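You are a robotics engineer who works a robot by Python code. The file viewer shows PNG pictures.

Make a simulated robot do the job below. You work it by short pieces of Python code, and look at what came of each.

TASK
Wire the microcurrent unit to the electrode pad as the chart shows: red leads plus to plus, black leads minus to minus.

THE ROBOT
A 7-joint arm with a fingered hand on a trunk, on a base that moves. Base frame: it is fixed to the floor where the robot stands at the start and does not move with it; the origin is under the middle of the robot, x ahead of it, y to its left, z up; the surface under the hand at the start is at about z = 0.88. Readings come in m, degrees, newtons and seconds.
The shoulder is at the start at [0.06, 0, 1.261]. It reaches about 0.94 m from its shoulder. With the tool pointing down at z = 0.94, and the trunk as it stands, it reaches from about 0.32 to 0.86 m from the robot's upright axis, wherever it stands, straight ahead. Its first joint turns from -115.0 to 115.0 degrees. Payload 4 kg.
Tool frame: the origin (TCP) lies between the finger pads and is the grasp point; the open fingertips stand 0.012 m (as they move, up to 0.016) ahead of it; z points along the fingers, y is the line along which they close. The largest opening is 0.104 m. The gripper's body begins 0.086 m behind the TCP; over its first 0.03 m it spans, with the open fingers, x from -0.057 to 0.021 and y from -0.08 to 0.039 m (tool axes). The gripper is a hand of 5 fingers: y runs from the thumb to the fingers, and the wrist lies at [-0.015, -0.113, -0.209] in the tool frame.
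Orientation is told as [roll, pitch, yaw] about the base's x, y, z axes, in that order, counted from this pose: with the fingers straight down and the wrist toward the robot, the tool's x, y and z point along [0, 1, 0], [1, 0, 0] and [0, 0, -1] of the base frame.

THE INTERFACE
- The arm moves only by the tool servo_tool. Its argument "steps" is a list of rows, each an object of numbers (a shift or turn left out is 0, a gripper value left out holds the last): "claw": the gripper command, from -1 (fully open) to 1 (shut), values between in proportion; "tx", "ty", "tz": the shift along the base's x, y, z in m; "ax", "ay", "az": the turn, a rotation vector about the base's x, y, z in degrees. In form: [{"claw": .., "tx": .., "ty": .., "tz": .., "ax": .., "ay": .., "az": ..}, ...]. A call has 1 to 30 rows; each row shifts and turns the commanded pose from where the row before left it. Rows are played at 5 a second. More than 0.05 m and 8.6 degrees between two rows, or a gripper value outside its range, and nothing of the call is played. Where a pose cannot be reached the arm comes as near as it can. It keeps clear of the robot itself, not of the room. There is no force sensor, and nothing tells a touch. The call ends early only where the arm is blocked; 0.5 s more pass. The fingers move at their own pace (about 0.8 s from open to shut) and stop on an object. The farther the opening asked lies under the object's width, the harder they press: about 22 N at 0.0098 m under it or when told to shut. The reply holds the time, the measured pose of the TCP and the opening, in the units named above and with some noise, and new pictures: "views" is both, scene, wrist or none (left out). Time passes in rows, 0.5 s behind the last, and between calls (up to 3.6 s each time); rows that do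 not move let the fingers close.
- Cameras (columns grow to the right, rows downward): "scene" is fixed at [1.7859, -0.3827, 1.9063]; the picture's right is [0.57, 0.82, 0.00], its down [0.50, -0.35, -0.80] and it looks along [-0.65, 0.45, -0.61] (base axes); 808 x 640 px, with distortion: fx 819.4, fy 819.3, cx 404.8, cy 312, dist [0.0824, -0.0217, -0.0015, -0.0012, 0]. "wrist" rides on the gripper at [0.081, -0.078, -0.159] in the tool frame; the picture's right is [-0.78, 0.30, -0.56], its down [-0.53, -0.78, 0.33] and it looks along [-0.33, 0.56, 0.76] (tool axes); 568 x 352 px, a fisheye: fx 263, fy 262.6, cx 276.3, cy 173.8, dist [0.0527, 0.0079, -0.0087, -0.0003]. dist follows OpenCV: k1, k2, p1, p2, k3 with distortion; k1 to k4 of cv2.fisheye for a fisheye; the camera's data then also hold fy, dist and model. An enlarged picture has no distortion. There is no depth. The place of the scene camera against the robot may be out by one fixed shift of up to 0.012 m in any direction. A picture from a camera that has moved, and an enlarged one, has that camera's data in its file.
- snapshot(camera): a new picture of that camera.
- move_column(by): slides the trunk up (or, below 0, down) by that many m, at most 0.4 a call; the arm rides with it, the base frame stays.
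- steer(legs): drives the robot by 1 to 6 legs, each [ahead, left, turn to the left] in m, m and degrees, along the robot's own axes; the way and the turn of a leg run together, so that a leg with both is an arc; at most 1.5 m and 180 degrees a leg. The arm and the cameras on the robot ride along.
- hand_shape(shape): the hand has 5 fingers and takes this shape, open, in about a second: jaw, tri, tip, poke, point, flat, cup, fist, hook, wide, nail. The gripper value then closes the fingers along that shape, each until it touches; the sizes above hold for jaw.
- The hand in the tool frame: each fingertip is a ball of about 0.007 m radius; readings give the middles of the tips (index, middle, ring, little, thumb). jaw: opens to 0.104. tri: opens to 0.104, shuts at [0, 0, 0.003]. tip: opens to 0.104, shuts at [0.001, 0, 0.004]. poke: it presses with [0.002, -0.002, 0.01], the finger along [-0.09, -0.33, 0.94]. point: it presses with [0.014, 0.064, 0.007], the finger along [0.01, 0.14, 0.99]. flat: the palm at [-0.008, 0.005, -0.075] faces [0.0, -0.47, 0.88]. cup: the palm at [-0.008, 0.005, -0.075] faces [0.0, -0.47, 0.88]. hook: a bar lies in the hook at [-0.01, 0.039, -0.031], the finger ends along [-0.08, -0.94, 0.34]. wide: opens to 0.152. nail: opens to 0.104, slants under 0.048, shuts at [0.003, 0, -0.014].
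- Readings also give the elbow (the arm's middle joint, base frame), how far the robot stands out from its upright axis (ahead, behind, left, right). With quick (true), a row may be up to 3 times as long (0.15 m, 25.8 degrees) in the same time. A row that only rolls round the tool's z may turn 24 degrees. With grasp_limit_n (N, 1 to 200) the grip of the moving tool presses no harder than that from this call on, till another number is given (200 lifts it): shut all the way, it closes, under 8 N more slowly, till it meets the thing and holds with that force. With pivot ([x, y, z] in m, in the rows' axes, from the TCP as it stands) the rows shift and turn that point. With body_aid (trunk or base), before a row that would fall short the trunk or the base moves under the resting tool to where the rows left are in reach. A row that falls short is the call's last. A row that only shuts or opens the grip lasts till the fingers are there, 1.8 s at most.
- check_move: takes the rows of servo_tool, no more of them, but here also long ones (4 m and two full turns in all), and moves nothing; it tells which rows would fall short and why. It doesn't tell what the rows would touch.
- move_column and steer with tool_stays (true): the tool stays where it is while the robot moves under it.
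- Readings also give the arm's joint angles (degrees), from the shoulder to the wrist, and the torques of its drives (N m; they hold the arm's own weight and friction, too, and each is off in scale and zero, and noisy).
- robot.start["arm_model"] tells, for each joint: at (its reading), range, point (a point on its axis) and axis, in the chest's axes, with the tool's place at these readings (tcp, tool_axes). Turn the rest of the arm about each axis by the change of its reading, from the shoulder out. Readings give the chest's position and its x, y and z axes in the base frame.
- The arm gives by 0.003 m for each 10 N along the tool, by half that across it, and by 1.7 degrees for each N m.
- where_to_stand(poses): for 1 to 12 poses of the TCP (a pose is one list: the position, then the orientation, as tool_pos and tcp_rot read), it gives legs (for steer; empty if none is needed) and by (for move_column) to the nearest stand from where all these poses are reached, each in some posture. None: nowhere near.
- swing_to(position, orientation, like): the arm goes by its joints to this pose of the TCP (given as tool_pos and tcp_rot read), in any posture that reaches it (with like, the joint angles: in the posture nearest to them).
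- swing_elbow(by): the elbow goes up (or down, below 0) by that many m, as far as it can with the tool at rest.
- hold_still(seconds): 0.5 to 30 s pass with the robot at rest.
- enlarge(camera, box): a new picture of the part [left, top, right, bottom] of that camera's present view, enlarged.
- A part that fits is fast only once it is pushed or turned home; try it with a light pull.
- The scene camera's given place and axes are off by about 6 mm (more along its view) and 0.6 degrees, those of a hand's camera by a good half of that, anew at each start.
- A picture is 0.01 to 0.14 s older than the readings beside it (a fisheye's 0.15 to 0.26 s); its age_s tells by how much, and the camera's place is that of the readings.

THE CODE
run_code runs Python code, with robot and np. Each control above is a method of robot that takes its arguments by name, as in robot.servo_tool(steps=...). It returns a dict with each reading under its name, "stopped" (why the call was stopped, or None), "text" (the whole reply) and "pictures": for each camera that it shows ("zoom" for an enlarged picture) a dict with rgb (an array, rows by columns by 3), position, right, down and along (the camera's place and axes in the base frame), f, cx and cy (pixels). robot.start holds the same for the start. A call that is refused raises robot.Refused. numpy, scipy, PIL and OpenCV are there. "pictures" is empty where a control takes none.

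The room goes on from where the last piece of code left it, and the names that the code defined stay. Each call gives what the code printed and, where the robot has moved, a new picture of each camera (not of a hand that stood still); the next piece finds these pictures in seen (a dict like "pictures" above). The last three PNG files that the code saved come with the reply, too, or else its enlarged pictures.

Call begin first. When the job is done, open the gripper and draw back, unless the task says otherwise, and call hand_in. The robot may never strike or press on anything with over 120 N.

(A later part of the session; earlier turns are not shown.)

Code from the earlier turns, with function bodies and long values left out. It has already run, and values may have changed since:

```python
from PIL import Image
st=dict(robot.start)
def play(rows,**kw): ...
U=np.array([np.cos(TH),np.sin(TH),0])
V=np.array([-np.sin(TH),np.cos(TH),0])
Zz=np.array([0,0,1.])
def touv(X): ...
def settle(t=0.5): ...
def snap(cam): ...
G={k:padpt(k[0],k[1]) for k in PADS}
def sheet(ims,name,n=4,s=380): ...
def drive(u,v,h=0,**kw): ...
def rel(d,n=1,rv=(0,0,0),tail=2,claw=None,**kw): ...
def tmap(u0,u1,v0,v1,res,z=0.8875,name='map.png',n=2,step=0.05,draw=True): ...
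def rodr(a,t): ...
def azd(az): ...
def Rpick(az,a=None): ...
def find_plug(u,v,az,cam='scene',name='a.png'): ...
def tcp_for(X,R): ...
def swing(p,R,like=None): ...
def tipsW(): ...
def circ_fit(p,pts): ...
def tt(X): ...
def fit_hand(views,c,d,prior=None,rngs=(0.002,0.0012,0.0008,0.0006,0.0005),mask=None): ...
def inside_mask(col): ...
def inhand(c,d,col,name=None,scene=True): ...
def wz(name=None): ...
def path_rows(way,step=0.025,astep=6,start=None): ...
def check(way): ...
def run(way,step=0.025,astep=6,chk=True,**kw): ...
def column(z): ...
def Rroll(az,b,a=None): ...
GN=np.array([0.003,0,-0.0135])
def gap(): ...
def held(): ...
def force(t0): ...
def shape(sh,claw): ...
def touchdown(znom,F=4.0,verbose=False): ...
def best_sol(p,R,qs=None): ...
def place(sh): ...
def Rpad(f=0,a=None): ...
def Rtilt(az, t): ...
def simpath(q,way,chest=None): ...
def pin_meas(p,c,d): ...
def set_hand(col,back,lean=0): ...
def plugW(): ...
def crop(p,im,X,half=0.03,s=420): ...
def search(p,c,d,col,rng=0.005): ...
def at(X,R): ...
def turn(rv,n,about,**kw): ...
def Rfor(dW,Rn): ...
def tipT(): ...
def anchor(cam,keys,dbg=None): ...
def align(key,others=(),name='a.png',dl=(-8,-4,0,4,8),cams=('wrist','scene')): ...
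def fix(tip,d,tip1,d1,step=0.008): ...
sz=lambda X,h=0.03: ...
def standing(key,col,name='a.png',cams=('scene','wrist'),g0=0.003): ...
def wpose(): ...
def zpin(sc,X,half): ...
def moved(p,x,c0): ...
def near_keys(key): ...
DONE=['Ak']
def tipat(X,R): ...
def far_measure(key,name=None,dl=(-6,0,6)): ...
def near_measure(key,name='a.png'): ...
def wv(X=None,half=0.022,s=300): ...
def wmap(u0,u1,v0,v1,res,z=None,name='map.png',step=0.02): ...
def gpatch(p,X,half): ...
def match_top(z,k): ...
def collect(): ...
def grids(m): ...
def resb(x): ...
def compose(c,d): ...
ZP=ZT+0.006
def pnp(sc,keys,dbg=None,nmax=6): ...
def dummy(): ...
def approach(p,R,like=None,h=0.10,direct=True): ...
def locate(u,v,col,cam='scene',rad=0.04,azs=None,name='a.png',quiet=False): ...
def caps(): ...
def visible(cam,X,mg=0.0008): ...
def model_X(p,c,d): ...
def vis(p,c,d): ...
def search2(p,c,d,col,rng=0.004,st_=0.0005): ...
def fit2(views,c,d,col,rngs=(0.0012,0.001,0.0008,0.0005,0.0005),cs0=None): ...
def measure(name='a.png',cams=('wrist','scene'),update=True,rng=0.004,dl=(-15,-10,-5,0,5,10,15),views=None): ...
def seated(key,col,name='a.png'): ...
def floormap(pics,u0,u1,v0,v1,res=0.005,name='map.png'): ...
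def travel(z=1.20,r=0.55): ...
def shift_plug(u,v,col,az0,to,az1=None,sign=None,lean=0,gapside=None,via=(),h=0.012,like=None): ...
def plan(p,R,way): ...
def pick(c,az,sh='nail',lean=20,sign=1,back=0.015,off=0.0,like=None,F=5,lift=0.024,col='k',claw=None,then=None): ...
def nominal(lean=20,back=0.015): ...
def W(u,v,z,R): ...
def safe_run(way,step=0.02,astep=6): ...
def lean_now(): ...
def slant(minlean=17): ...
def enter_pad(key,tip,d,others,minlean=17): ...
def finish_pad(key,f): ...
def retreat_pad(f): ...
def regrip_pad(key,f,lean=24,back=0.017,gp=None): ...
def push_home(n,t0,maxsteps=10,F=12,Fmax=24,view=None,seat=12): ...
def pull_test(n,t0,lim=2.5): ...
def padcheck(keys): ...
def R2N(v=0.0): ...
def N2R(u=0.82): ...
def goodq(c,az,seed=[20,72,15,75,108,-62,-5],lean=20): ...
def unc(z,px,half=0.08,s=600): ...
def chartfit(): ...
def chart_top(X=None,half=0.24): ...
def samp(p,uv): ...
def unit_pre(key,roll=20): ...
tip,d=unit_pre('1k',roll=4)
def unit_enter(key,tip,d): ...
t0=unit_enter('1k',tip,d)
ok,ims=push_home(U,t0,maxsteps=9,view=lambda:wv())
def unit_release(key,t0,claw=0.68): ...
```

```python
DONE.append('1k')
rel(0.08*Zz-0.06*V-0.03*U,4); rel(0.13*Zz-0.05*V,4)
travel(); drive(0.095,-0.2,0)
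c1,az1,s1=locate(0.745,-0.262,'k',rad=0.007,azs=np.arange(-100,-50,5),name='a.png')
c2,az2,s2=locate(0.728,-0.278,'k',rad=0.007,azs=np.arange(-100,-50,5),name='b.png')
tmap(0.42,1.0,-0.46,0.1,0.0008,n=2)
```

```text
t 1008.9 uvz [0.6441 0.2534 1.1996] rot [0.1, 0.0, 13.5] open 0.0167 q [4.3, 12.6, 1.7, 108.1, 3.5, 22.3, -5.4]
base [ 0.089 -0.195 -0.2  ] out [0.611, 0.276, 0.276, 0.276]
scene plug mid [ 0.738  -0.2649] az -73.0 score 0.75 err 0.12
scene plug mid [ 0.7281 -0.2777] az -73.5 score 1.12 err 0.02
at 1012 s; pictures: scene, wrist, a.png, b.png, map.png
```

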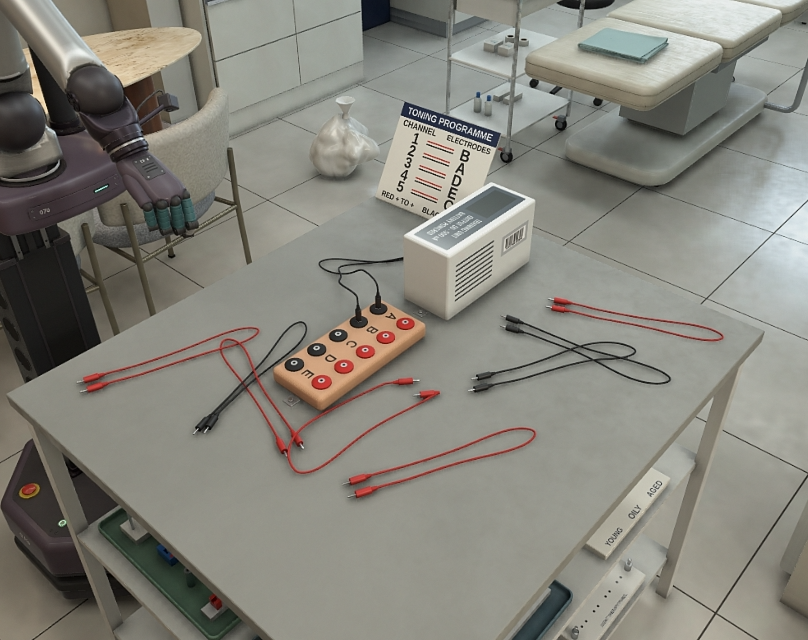

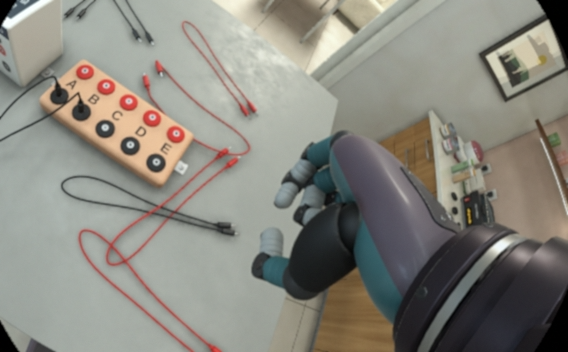

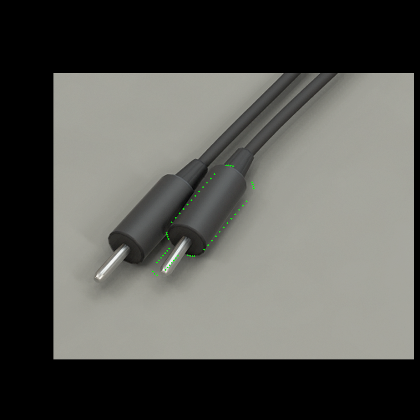

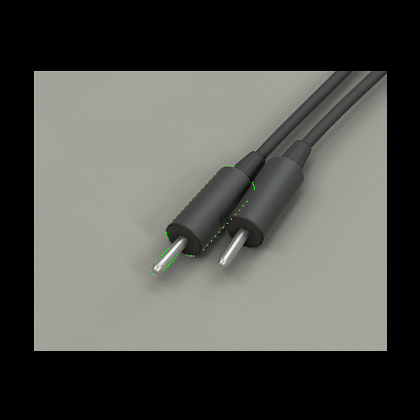

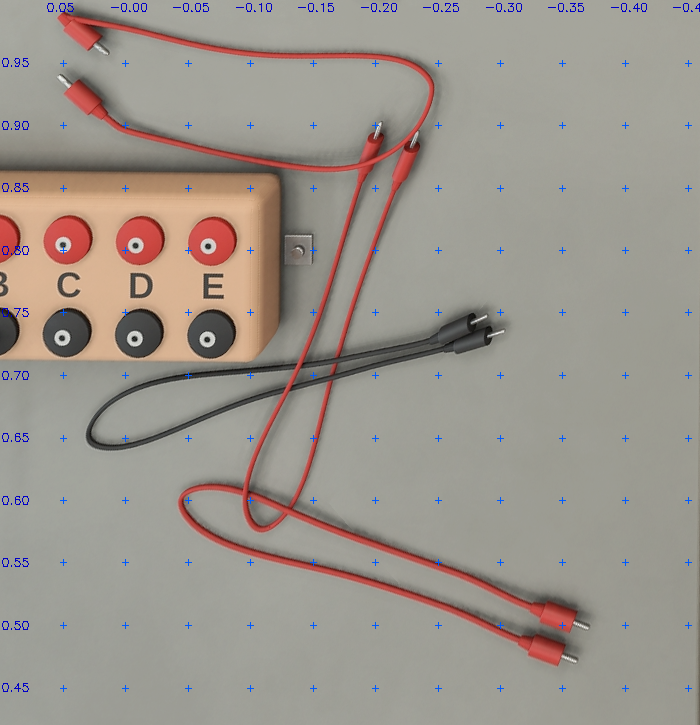

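```python
shape('tip',0.8); play([{'claw':1.0},{},{}],grasp_limit_n=8); f=np.array(st['fingertips']); print(f)
gq=(f[0]+f[4])/2
Rq=Rpick(az2+180,0); X=c2-0.011*azd(az2)-0.0008*azd(az2+90)
p=X-Rq@gq
run([(p+0.2*Zz,Rq),(p+0.03*Zz,Rq)],step=0.04)
touchdown(p[2]+0.011,F=2.5)
ims=[sz(X,0.05)]
for i in range(3):
    rel(0.015*azd(az2),3,tail=1); ims.append(sz(X+0.02*azd(az2),0.05))
rel(0.04*Zz,3); ims.append(sz(X+0.02*azd(az2),0.05))
sheet(ims,'a.png',n=3,s=300)
```

```text
[[ 0.0024  0.003   0.0042]
 [-0.0086 -0.0045 -0.0543]
 [-0.0244 -0.0065 -0.0618]
 [-0.036  -0.0082 -0.0672]
 [-0.0001 -0.0065  0.0029]]
t 1021.2 uvz [ 0.7282 -0.2804  0.9192] rot [0.1, 0.1, 29.8] open 0.0001 q [34.2, 63.3, 27.4, 88.5, 10.5, 2.6, -54.5]
touch [(0.9062, np.float64(-1.1)), (0.9054, np.float64(-0.7)), (0.9029, np.float64(-1.3)), (0.902, np.float64(-1.4)), (0.9013, np.float64(-0.2)), (0.9012, np.float64(1.8)), (0.9002, np.float64(1.7))]
at 1032 s; pictures: scene, wrist, a.png
```

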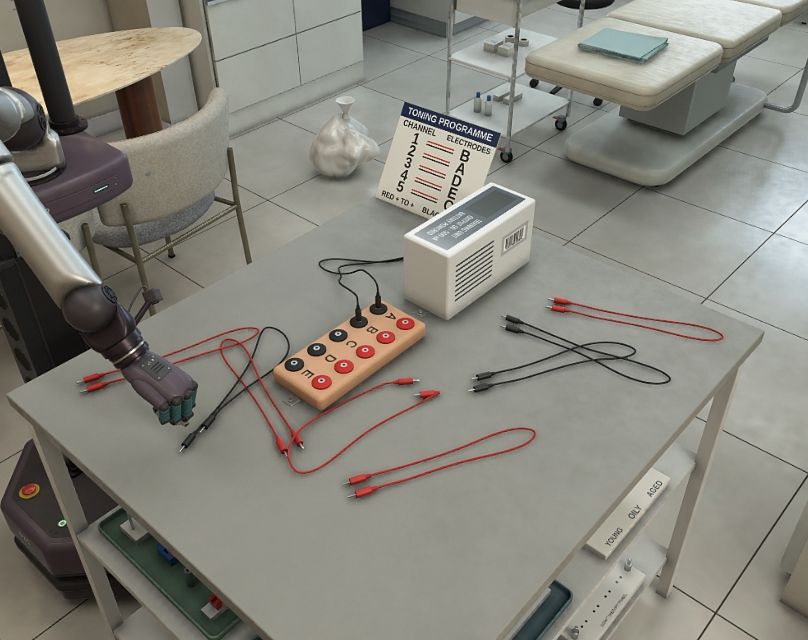

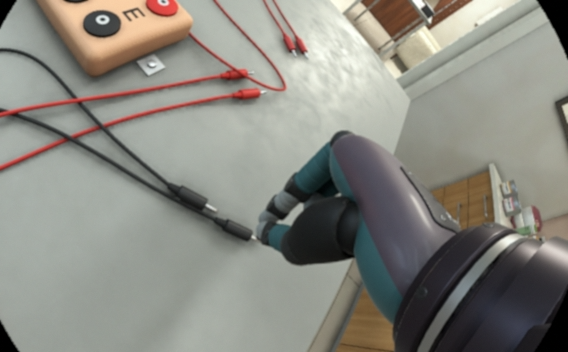

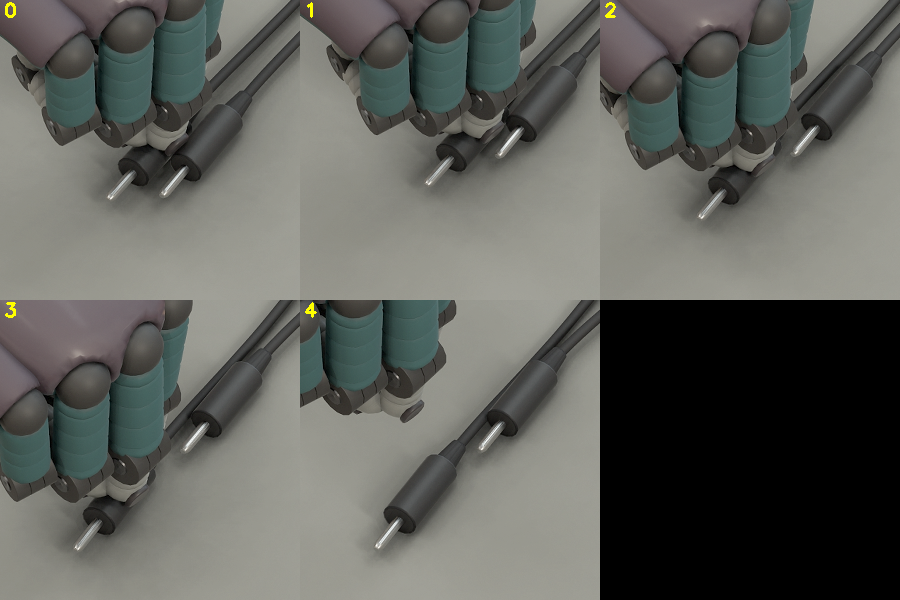

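```python
shift_plug(0.741,-0.321,'k',-73,(0.655,-0.41),az1=-90,sign=-1,via=[(0.70,-0.345)],like=np.array(st['joint angles']))
c1,az1,s1=locate(0.7405,-0.2655,'k',rad=0.012,azs=np.arange(-100,-50,5),name='a.png')
Rp=Rpad(15,20); nominal()
Rk=Rpick(az1,20)
way=[W(0.73,-0.45,0.91,Rk),W(0.70,-0.62,0.92,Rk),W(0.68,-0.55,1.08,Rk),W(0.66,-0.25,1.10,Rpick(-20,20)),W(0.70,-0.08,1.06,Rpad(15,20)),(tipat(G['Ck']+0.03*Zz,Rp),Rp)]
ql=plan(c1-0.015*azd(az1)-Rk@GN,Rk,way)
tmap(0.42,1.0,-0.46,0.1,0.0008,n=2)
```

```text
scene plug mid [ 0.742  -0.3178] az -68.7 score 1.25 err 0.15
t 1035.2 uvz [ 0.7419 -0.317   1.1789] rot [0.1, 0.2, 34.6] open 0.0001 q [33.2, 36.2, 21.3, 79.6, 17.1, 38.3, -51.3]
t 1036.8 uvz [ 0.7419 -0.3184  0.9933] rot [-0.2, -0.3, 35.3] open 0.0001 q [37.3, 56.3, 27.0, 84.1, 16.9, 17.0, -64.0]
t 1039.4 uvz [ 0.7513 -0.3429  0.9364] rot [0.3, -0.1, 34.6] open 0.0193 q [38.5, 65.5, 27.4, 77.6, 15.4, 16.2, -66.9]
scene plug mid [ 0.7431 -0.3174] az -76.4 score 1.19 err 0.10
wrist plug mid [ 0.7408 -0.3178] az -69.5 score 1.17 err 0.04
t 1041.0 uvz [ 0.7438 -0.3152  0.9035] rot [-0.1, 0.4, 26.9] open 0.0193 q [34.4, 66.6, 25.0, 82.5, 18.1, 4.9, -61.1]
touch [(0.8932, np.float64(-0.8)), (0.8926, np.float64(0.2)), (0.8922, np.float64(3.0)), (0.8921, np.float64(5.4))]
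gap 0.0232 0.0232 open 0.0071
t 1050.2 uvz [ 0.6557 -0.4107  0.9052] rot [-0.1, 0.1, 13.7] open 0.007 q [52.2, 63.4, 29.5, 95.9, 13.8, -4.4, -59.2]
held True
scene plug mid [ 0.7323 -0.2732] az -91.7 score 0.49 err 0.04
at 1054 s; pictures: scene, wrist, w.png, a.png, map.png
```

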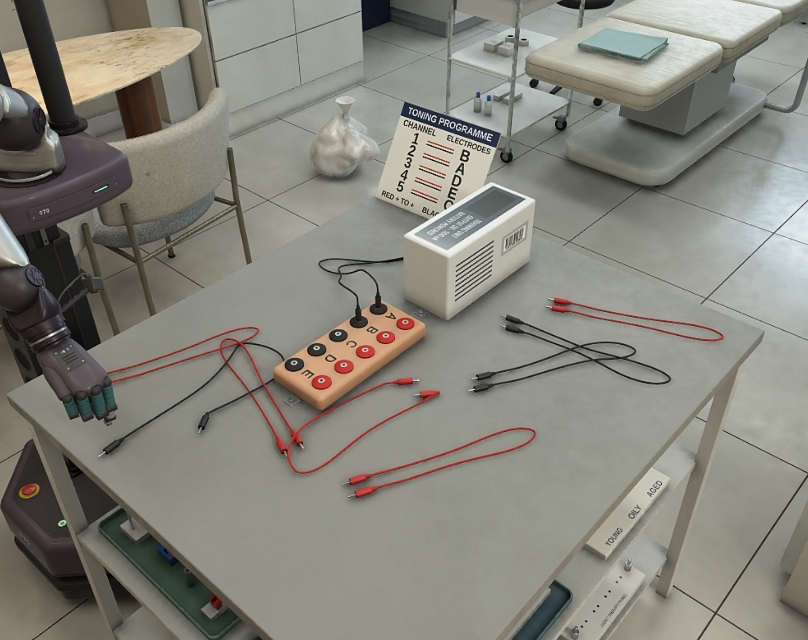

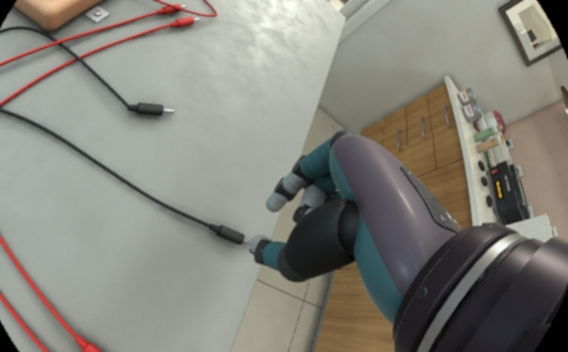

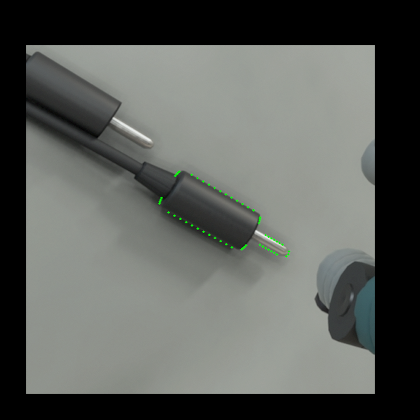

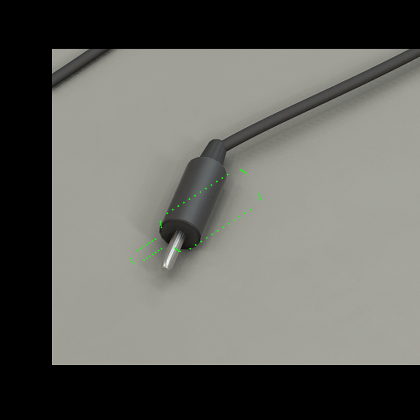

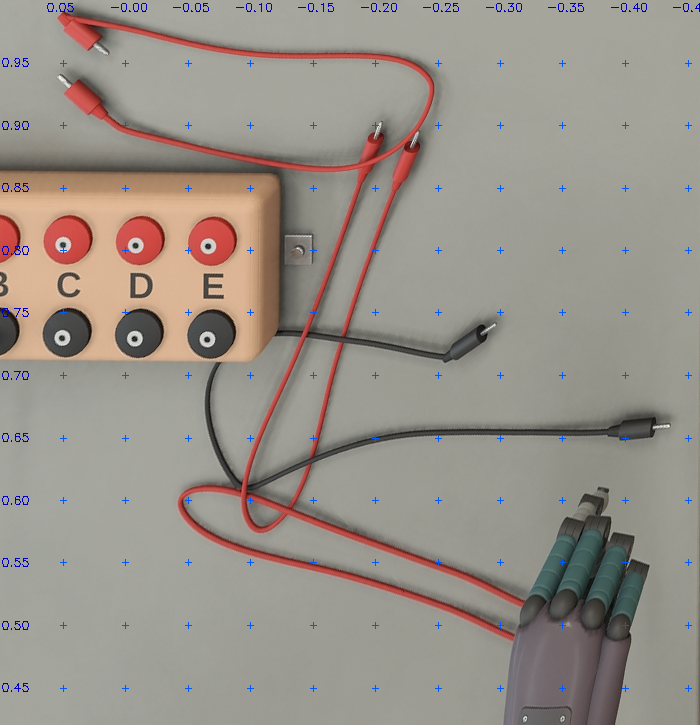

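```python
c1,az1,s1=locate(0.729,-0.273,'k',rad=0.012,azs=np.arange(-75,-10,5),name='a.png')
Rk=Rpick(az1,20)
for uu,vv in ((0.70,-0.56),(0.66,-0.56)):
    way=[W(0.73,-0.42,0.91,Rk),W(uu,vv,0.92,Rk),W(0.66,-0.5,1.08,Rk),W(0.66,-0.25,1.10,Rpick(-20,20)),W(0.70,-0.08,1.06,Rpad(15,20)),(tipat(G['Ck']+0.03*Zz,Rp),Rp)]
    ql=plan(c1-0.015*azd(az1)-Rk@GN,Rk,way)
```

```text
scene plug mid [ 0.7262 -0.2745] az -54.9 score 1.30 err 0.15
plan 23 [  6.  87.  30.  45. 117. -89.  -0.] [ 37. 103.  74.  87.  98.   1.  81.] 28 0.0 1.17
plan 20 [-26.  95. -59.  45.  30.  80. 148.] [  7.  70.  20.  87. 116.  46. 114.] 30 0.0 1.22
plan 23 [  6.  87.  30.  45. 117. -89.  -0.] [ 37. 103.  74.  87.  98.   1.  81.] 28 0.0 1.17
plan 20 [-26.  95. -59.  45.  30.  80. 148.] [  7.  70.  20.  87. 116.  46. 114.] 30 0.0 1.22
at 1054 s; pictures: a.png
```

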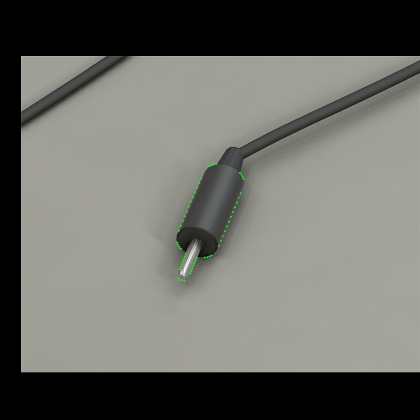

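```python
ok=pick(c1,az1,like=ql)
if ok:
    Rk=Rpick(az1,20)
    ok=safe_run([W(0.745,-0.42,0.91,Rk),W(0.73,-0.58,0.92,Rk)])
    Image.fromarray(snap('scene')['rgb']).save('a.png')
    if ok: ok=safe_run([W(0.70,-0.52,1.08,Rk)])
print(ok,gap())
```

```text
t 1061.4 uvz [ 0.7253 -0.2747  1.1793] rot [20.2, -0.1, -131.4] open 0.024 q [5.0, 54.5, 24.9, 51.7, 130.0, -106.8, -14.8]
t 1063.4 uvz [ 0.7244 -0.2763  0.9745] rot [19.7, 0.2, -131.5] open 0.024 q [5.2, 72.2, 23.9, 54.4, 126.8, -90.8, -3.5]
t 1067.9 uvz [ 0.7122 -0.2514  0.9174] rot [20.1, 0.0, -131.1] open 0.0222 q [2.9, 77.4, 23.8, 55.0, 125.9, -87.4, 1.5]
scene plug mid [ 0.7261 -0.2745] az -54.7 score 1.30 err 0.16
wrist plug mid [ 0.7255 -0.2746] az -55.9 score 1.23 err 0.12
t 1069.4 uvz [ 0.7271 -0.2762  0.8889] rot [20.0, -0.2, -131.8] open 0.0222 q [3.6, 83.3, 23.0, 47.0, 124.7, -87.4, -2.0]
touch [(0.8743, np.float64(-0.3)), (0.8751, np.float64(-0.2)), (0.8735, np.float64(2.8)), (0.8735, np.float64(5.4))]
gap 0.0225 0.0223 open 0.0074
t 1081.9 uvz [ 0.7305 -0.5826  0.9064] rot [20.0, -0.2, -131.7] open 0.0061 q [25.1, 92.1, 18.3, 22.8, 119.1, -80.5, -33.5]
t 1085.2 uvz [ 0.7    -0.5205  1.0667] rot [20.0, 0.3, -131.2] open 0.0063 q [27.7, 62.8, 22.3, 56.6, 120.4, -84.1, -25.3]
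True 0.0221
at 1085 s; pictures: scene, wrist, w.png, a.png
```

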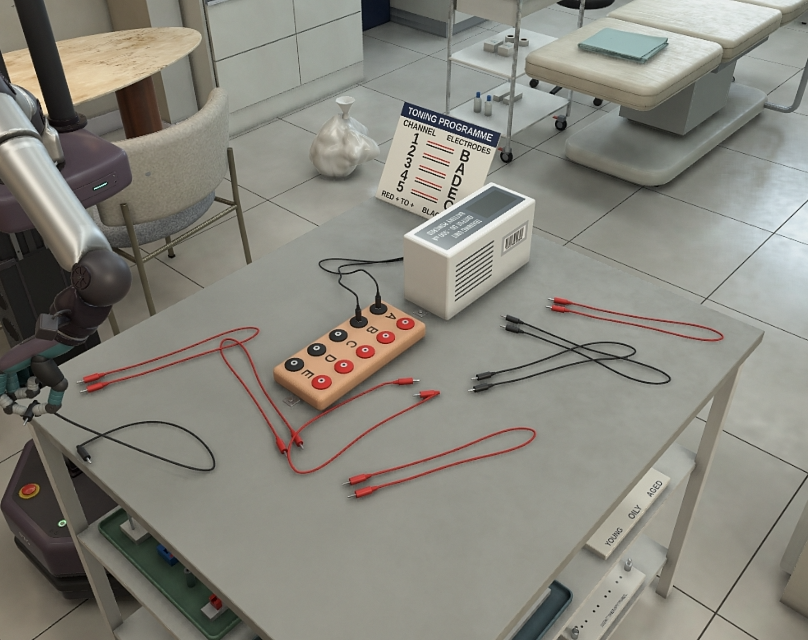

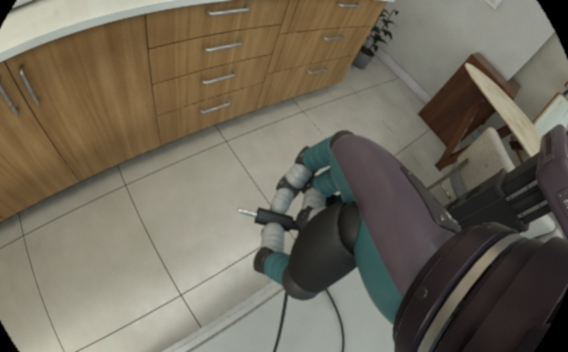

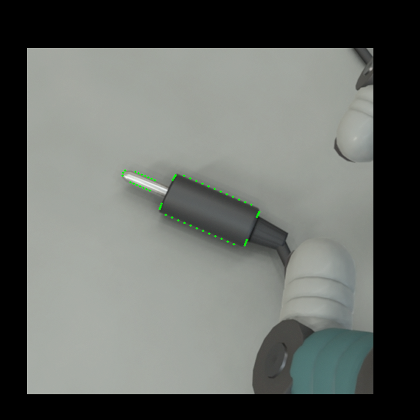

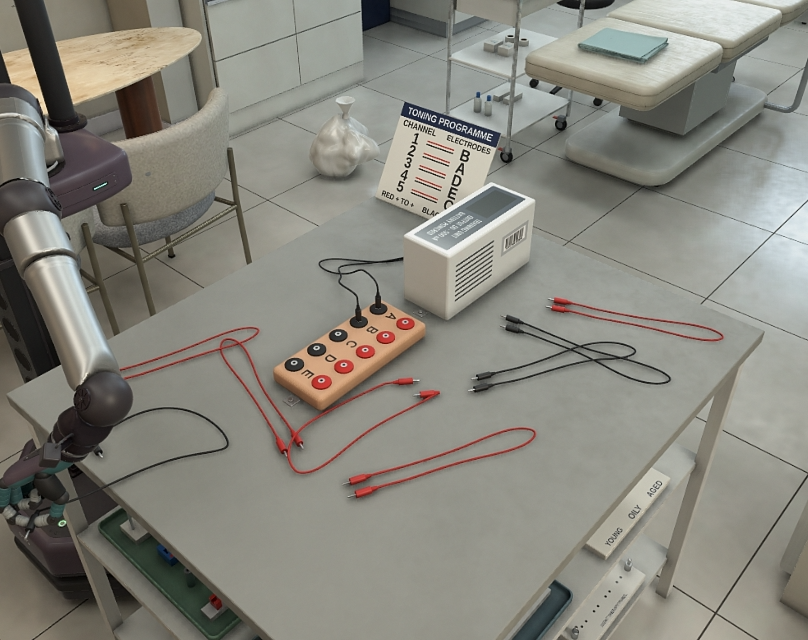

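```python
Rp=Rpad(15,20)
way=[W(0.70,-0.35,1.12,Rk),W(0.68,-0.2,1.12,Rpick(-20,20)),W(0.72,-0.06,1.06,Rp),(tipat(G['Ck']+0.03*Zz,Rp),Rp)]
ok=safe_run(way)
if ok: tip,d=align('Ck',['Dk','Cr'],dl=(-15,-10,-5,0,5,10,15))
```

```text
t 1103.1 uvz [0.7728 0.0281 0.9798] rot [-70.0, -0.2, 118.9] open 0.0065 q [37.7, 106.1, 74.8, 87.4, 133.3, -0.5, 43.0]
front [15.7 -1.3 -6.9] lean 5.7 side 7.2 back 13.3 off [-0.4 -0.9  5.3] skew 4.9 ['23/31+0', '10/27+0'] gap 0.0221
   tip-socket uvz mm [-6.5  5.3 32.5] axis [-0.27   0.059 -0.961] skew 4.5 [('Ck', array([-1.1,  0.8, -0.1])), ('Ck', array([-0.1,  0. ,  0.1]))]
at 1103 s; pictures: scene, wrist, a.png
```

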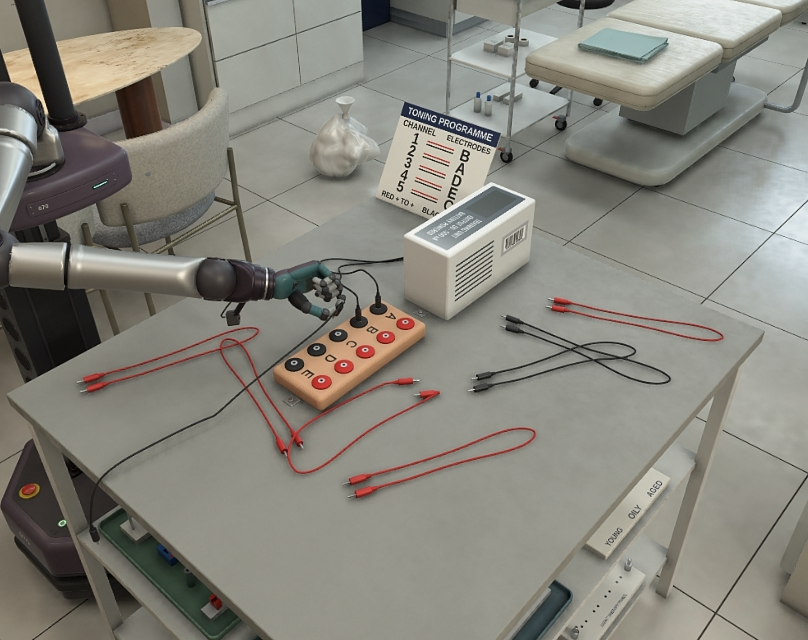

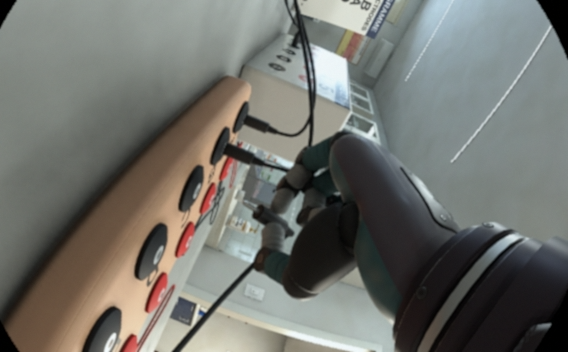

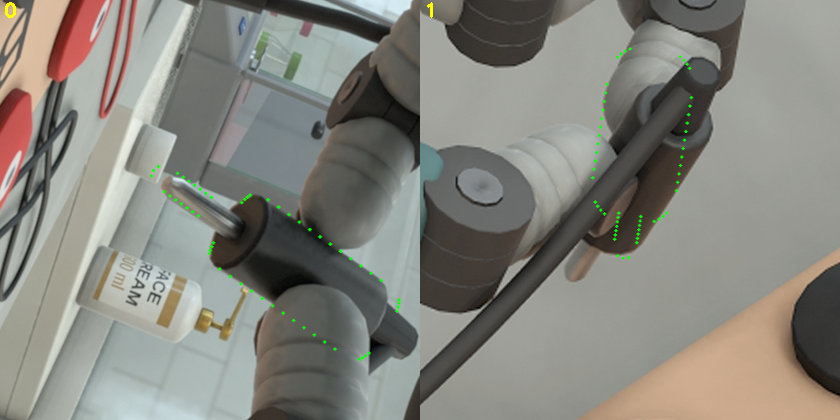

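```python
nominal()
Rk=Rpick(70,20)
way=[W(0.73,0.03,1.07,Rp),W(0.64,0.10,1.07,Rk),W(0.61,0.28,1.0,Rk)]
print(simpath(np.array(st['joint angles']),way))
ok=safe_run(way,step=0.012,astep=5)
```

```text
(array([-65.,  71., -39.,  43., 164., -60., 172.]), 0, np.float64(0.736), np.float64(1.24))
CHECK: would fall short: row 2, 3, 4, 5 (row 2: joint 5 at its end (1 is at the shoulder); short by 0.006 m and 6.0 degrees; another posture of the arm reaches the last pose; with body_aid the robot looks for a place from which the rows are in reach)
at 1103 s; pictures: scene, wrist
```

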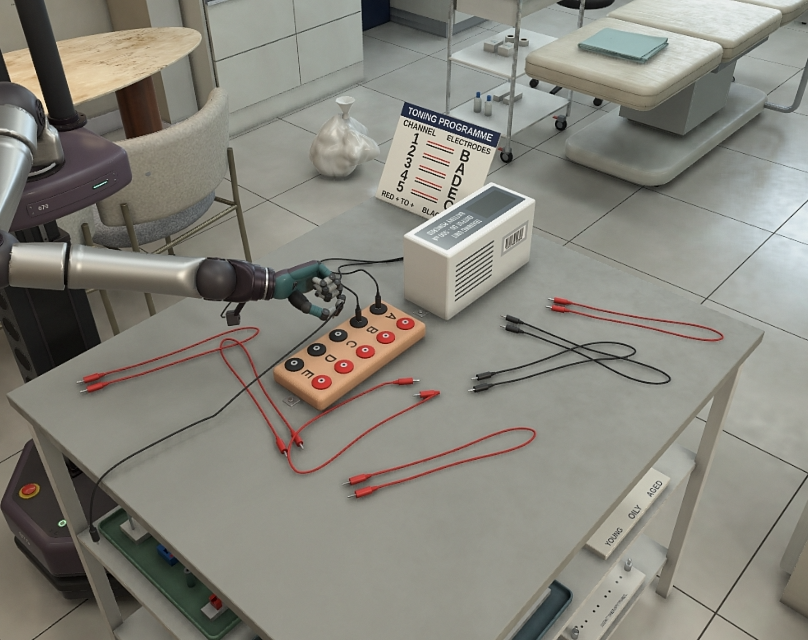

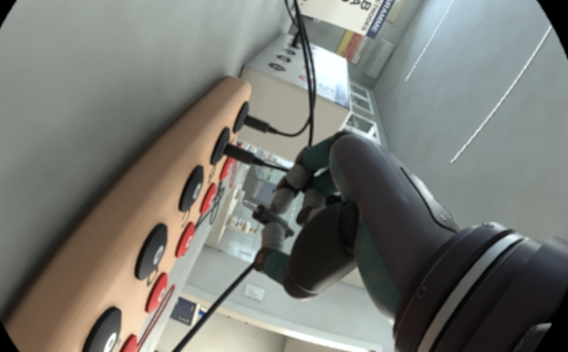

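```python
opts={}
for a0 in (-30,-10,10):
    for a1 in (30,60):
        Rk=Rpick(a1,20)
        way=[W(0.76,0.03,1.04,Rp),W(0.70,0.04,1.09,Rpick(a0,20)),W(0.63,0.14,1.06,Rk),W(0.60,0.26,1.0,Rk)]
        print(a0,a1,simpath(np.array(st['joint angles']),way),check(way)); opts[a0,a1]=way
```

```text
-30 30 (array([-46.,  71.,  26.,  59., 110., -76., -23.]), 8, np.float64(0.0), np.float64(1.2)) True
-30 60 (array([-41.,  62.,  23.,  78.,  96., -52., -32.]), 8, np.float64(0.0), np.float64(1.2)) True
-10 30 (array([-46.,  71.,  27.,  59., 109., -76., -23.]), 22, np.float64(0.0), np.float64(1.2)) True
-10 60 (array([-41.,  62.,  23.,  78.,  96., -52., -32.]), 22, np.float64(0.0), np.float64(1.2)) True
10 30 (array([-46.,  71.,  27.,  59., 109., -76., -23.]), 34, np.float64(0.0), np.float64(1.2)) True
10 60 (array([-41.,  62.,  24.,  78.,  96., -53., -32.]), 34, np.float64(0.0), np.float64(1.2)) True
at 1103 s; pictures: scene, wrist
```

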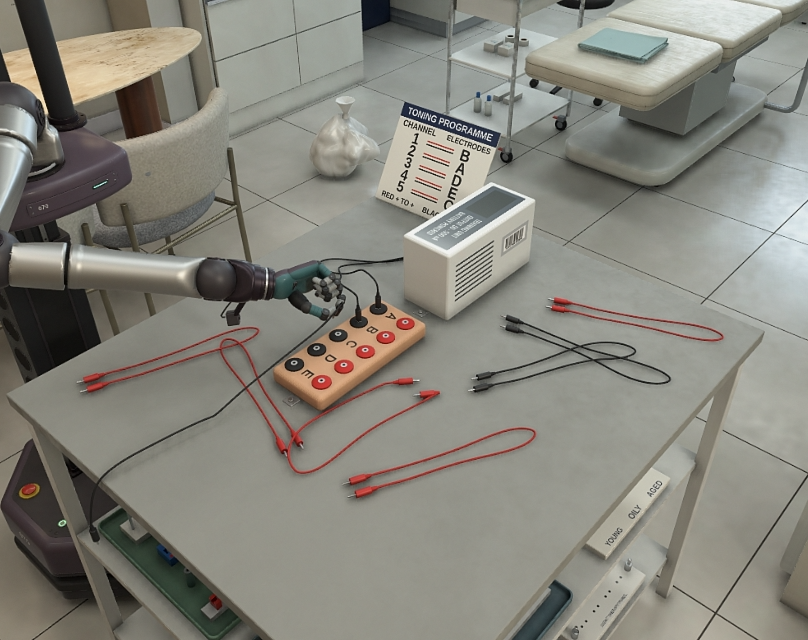

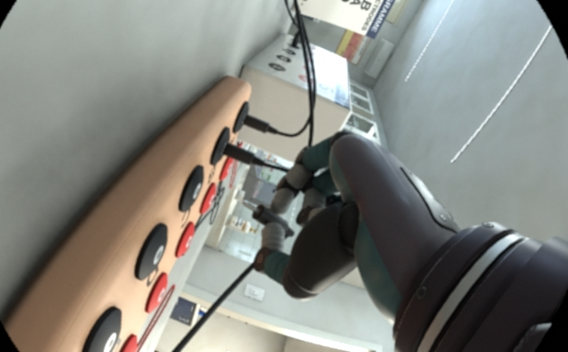

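```python
way=opts[10,60]
ok=safe_run(way[:3],step=0.012,astep=4); Image.fromarray(snap('scene')['rgb']).save('a.png')
if ok: ok=safe_run(way[3:],step=0.008,astep=4)
print(ok,gap())
```

```text
t 1119.0 uvz [0.6306 0.1397 1.0462] rot [20.1, 0.5, -16.3] open 0.0064 q [-5.4, 58.9, 55.8, 97.0, 76.0, -64.3, -37.2]
t 1123.6 uvz [0.6014 0.2631 0.9862] rot [20.0, 0.0, -16.1] open 0.0064 q [-25.1, 71.8, 52.3, 78.8, 74.5, -70.2, -34.5]
True 0.0219
at 1124 s; pictures: scene, wrist, a.png
```

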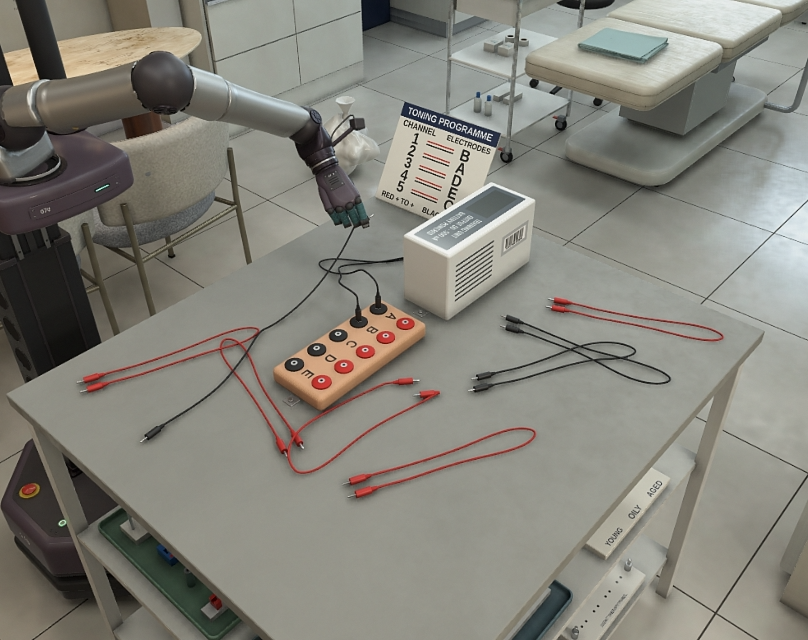

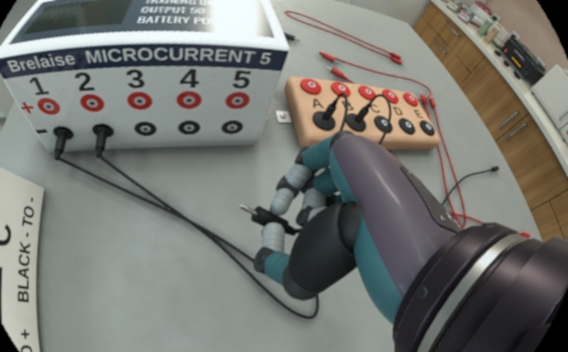

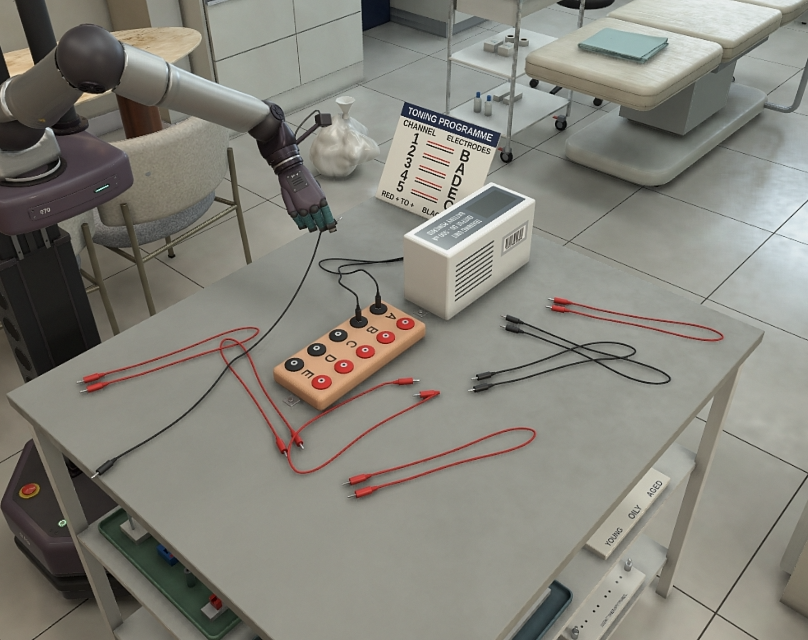

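```python
Rk=Rpick(35,15)
ok=safe_run([W(0.53,0.16,0.97,Rk),W(0.54,0.03,0.925,Rk),W(0.60,0.07,ZP+0.012,Rk)],step=0.015)
place('nail'); rel(0.05*Zz-0.03*azd(35),3)
c,az,sc=locate(0.60,0.07,'k',rad=0.025,azs=np.arange(-10,80,6))
```

```text
t 1130.6 uvz [0.5986 0.0699 0.8852] rot [14.9, -0.2, -41.7] open 0.0064 q [-12.2, 76.3, 45.0, 92.4, 75.5, -75.2, -11.7]
scene plug mid [0.5983 0.0762] az 46.3 score 1.15 err 0.09
at 1136 s; pictures: scene, wrist, a.png
```

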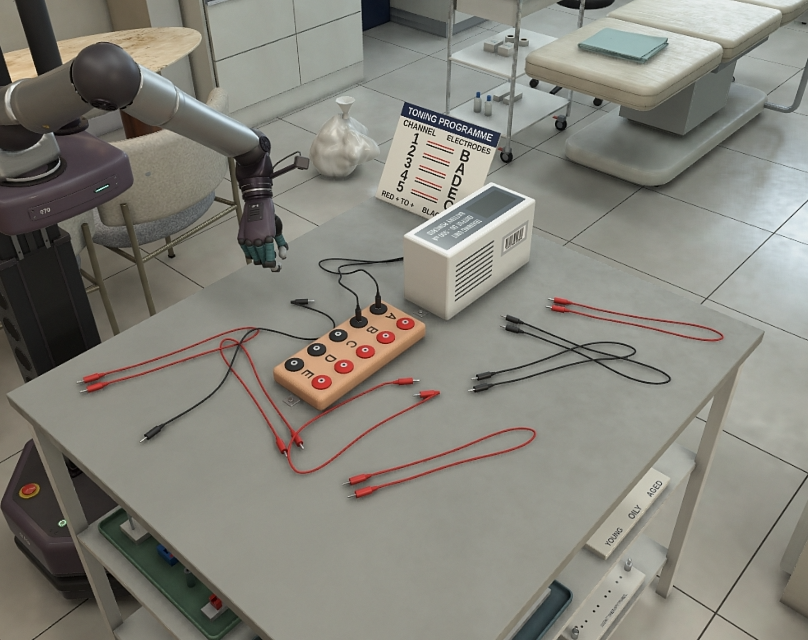

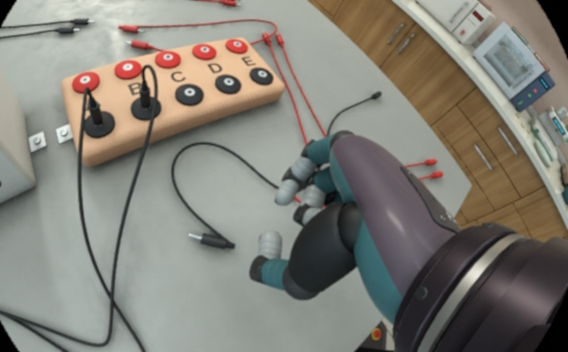

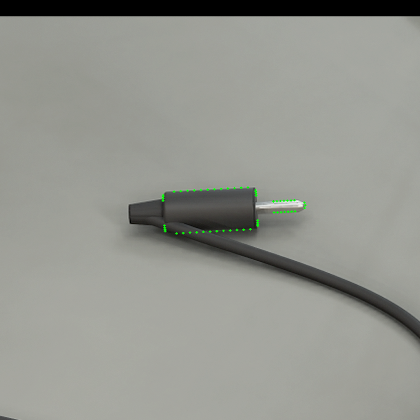

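```python
c1,az1,s1=locate(0.69,-0.345,'k',rad=0.03,azs=np.arange(-120,-40,6),name=None)
Rk=Rpick(az1,20); nominal()
way=[W(*touv(c1)[:2],0.97,Rk),W(0.66,-0.2,1.05,Rpick(-10,20)),W(0.72,-0.05,1.04,Rp),(tipat(G['Ck']+0.03*Zz,Rp),Rp)]
ok=s1>0.9 and pick(c1,az1,then=way)
if ok: ok=safe_run(way)
if ok: tip,d=align('Ck',['Dk','Cr'],dl=(-15,-10,-5,0,5,10,15))
```

```text
scene plug mid [ 0.6804 -0.3458] az -84.8 score 1.27 err 0.10
plan 11 [ -15.  102.  -75.   39. -127.  -97.  -20.] [ -6.  67.   2.  88. -56. -57. -58.] 15 0.0 1.2
plan 8 [ 16.  91.  37.  39. 122. -99.  13.] [ 38. 104.  75.  88.  99.  -0.  79.] 13 0.0 1.16
t 1145.0 uvz [ 0.681  -0.3461  1.1797] rot [19.7, -0.1, -161.0] open 0.021 q [-18.3, 73.3, -78.6, 45.5, -146.9, -114.7, -34.8]
t 1146.9 uvz [ 0.6798 -0.3445  0.973 ] rot [20.4, -0.1, -161.7] open 0.021 q [-18.6, 89.9, -71.0, 48.3, -137.7, -99.2, -24.8]
t 1148.8 uvz [ 0.6788 -0.321   0.918 ] rot [20.1, 0.3, -161.2] open 0.021 q [-19.8, 94.4, -68.6, 46.2, -135.0, -96.5, -20.5]
scene plug mid [ 0.6806 -0.3458] az -84.8 score 1.26 err 0.10
wrist plug mid [ 0.6789 -0.3457] az -85.6 score 1.20 err 0.12
t 1150.3 uvz [ 0.6798 -0.3442  0.8907] rot [19.5, -0.2, -161.6] open 0.021 q [-15.1, 97.5, -68.2, 41.0, -134.4, -95.9, -19.7]
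touch [(0.8744, np.float64(-0.8)), (0.8739, np.float64(2.4)), (0.873, np.float64(3.5)), (0.8732, np.float64(6.2))]
gap 0.0214 0.0228 open 0.0071
t 1169.4 uvz [0.774  0.0238 0.9791] rot [-69.9, 0.2, 118.6] open 0.0065 q [-24.5, 69.9, -22.5, 88.4, -43.6, -70.1, -45.4]
front [17.2 -2.2 -6.5] lean 17.9 side -1.7 back 15.7 off [-0.7 -0.3  2.2] skew 1.4 ['27/32+3', '24/29+7'] gap 0.0212
   tip-socket uvz mm [-0.2 -2.6 29.7] axis [-0.028 -0.042 -0.999] skew 0.0 [('Ck', array([-0.5,  0.7,  1.3])), ('Ck', array([-0.1,  0. ,  0.1]))]
at 1171 s; pictures: scene, wrist, w.png, a.png
```

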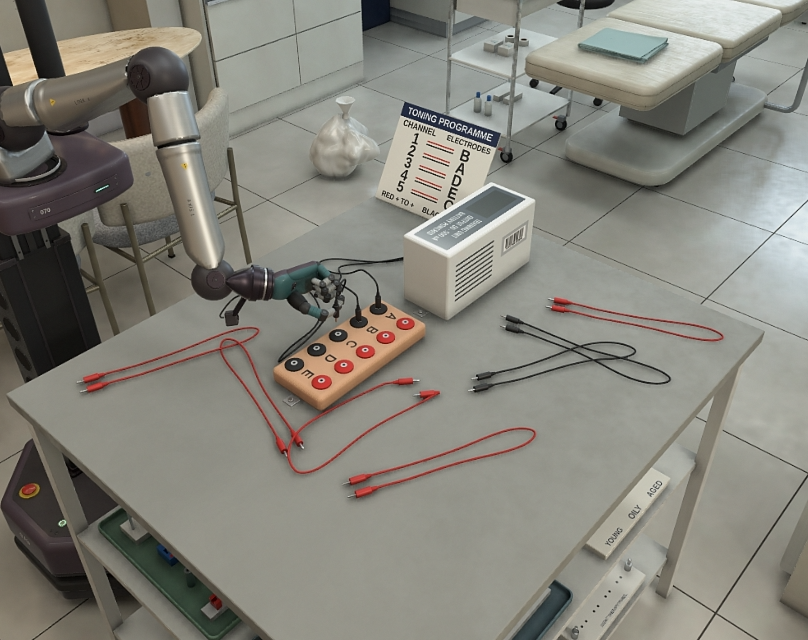

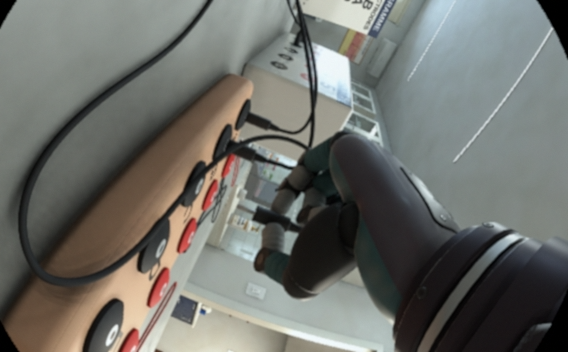

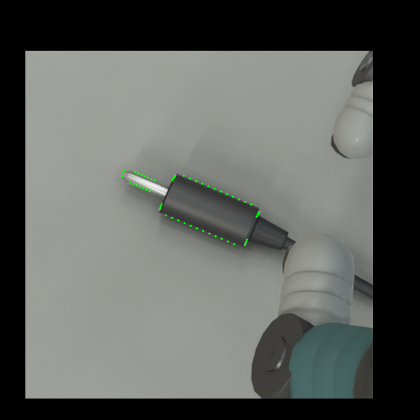

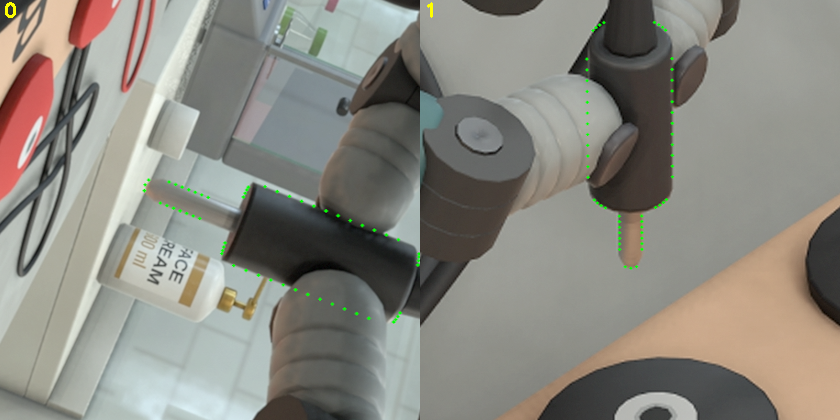

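```python
t0=enter_pad('Ck',tip,d,['Dk','Cr'])
```

```text
front [19.1 -1.2 -6.8] lean 17.2 side -1.5 back 17.3 off [-0.5  0.7  1.6] skew 1.0 ['27/30+6', '26/30+6'] gap 0.0212
   tip-socket uvz mm [0.5 0.3 7.3] axis [-0.015  0.003 -1.   ] skew 1.1 [(None, None), ('Ck', array([-0.1,  0. ,  0.1]))]
front [17.  -1.7 -6. ] lean 17.2 side -1.6 back 15.6 off [-0.9  0.1  2.8] skew 0.4 ['27/30+6', '26/30+5'] gap 0.0212
   tip-socket uvz mm [ 1.  -0.2  5.6] axis [-0.004  0.002 -1.   ] skew 0.5 [(None, None), ('Ck', array([-0.1,  0. ,  0.1]))]
[ 0.7  0.1 -0.1] 0.022
[-1.3 -0.9  2.4] 0.022
[-0.9 -0.3  2.9] 0.022
[ 0.3 -0.1  2. ] 0.0221
at 1181 s; pictures: scene, wrist, b.png, a.png
```

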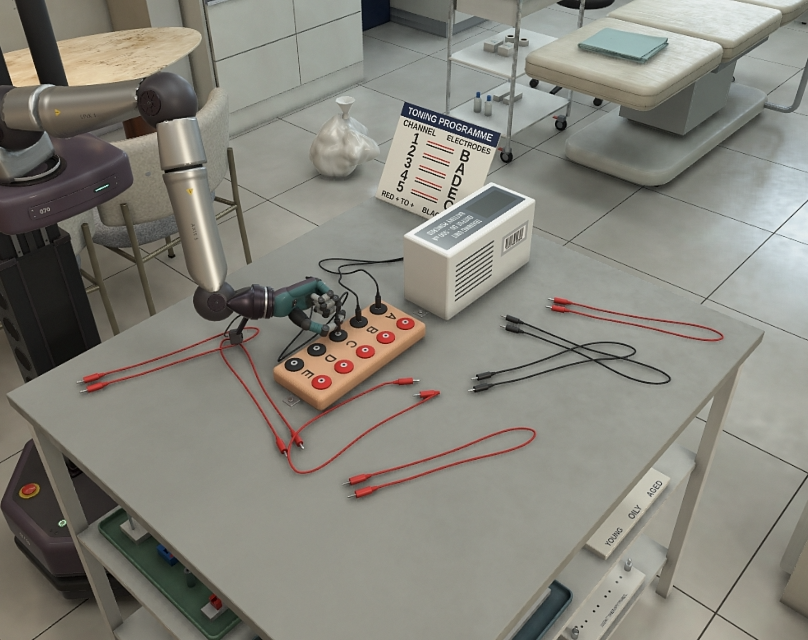

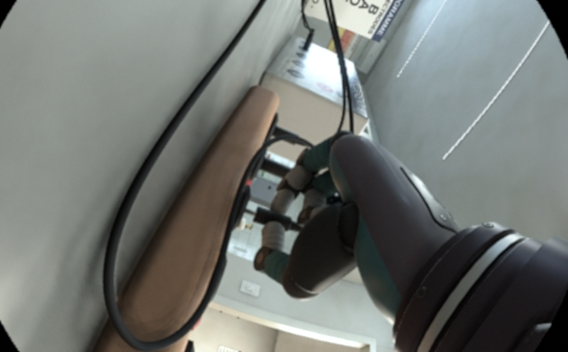

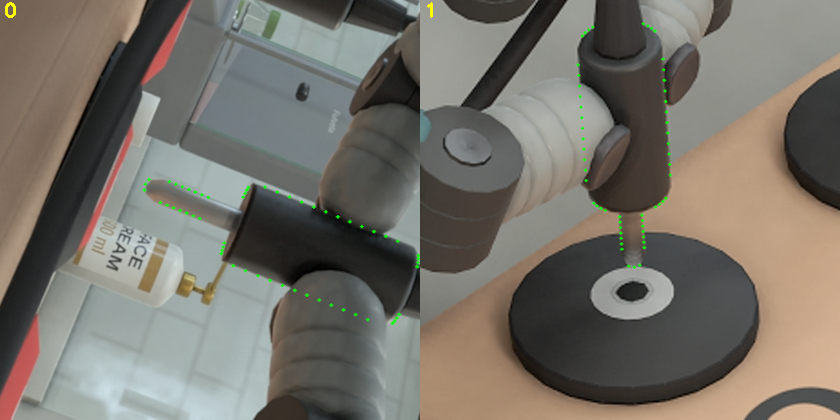

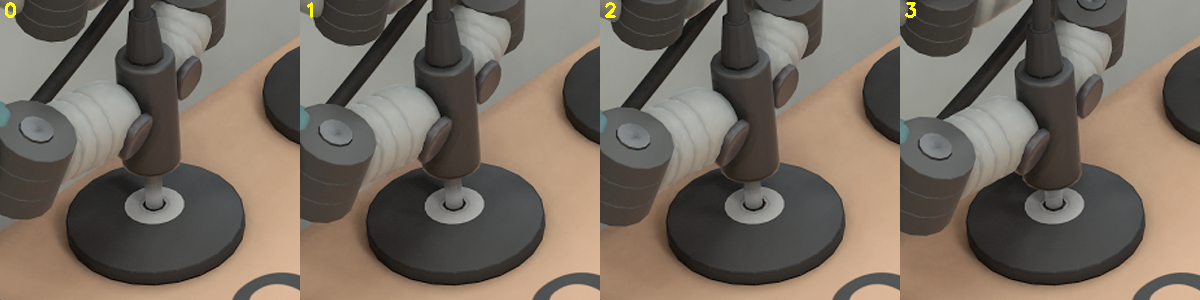

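```python
ok=regrip_pad('Ck',15); print(ok)
if ok: print(finish_pad('Ck',15))
```

```text
Ck shoulder gap mm [7.4] axis [ 0.013 -0.034 -0.999] ['26/33+0']
front [20.1 -2.5 -6. ] lean 25.2 side -6.4 back 18.7 off [ 0.3  1.7 -0.2] skew 1.1 ['22/34+0', '23/30+0'] gap 0.0220
   straighten [ 1.7 -3.   0. ]
True
push [(1.4, 3.6, 21.2), (1.2, 5.1, 21.2), (2.8, 8.8, 20.6), (4.5, 10.2, 20.6), (6.3, 8.7, 20.6), (9.3, 10.9, 20.6), (9.5, 16.5, 21.9), (10.7, 17.8, 21.9), (10.3, 20.0, 21.2)]
pull [(-0.2, 17.7), (-0.5, 15.3), (0.0, 14.0), (-1.3, 11.2), (-1.8, 7.4), (-3.1, 4.6), (-3.6, 0.8), (-2.7, 0.4), (-3.3, -3.6)] gap 0.0199
Ck shoulder gap mm [-0.2] axis [-0.041  0.02  -0.999] ['23/30+0']
True
at 1199 s; pictures: scene, wrist, a.png, b.png
```

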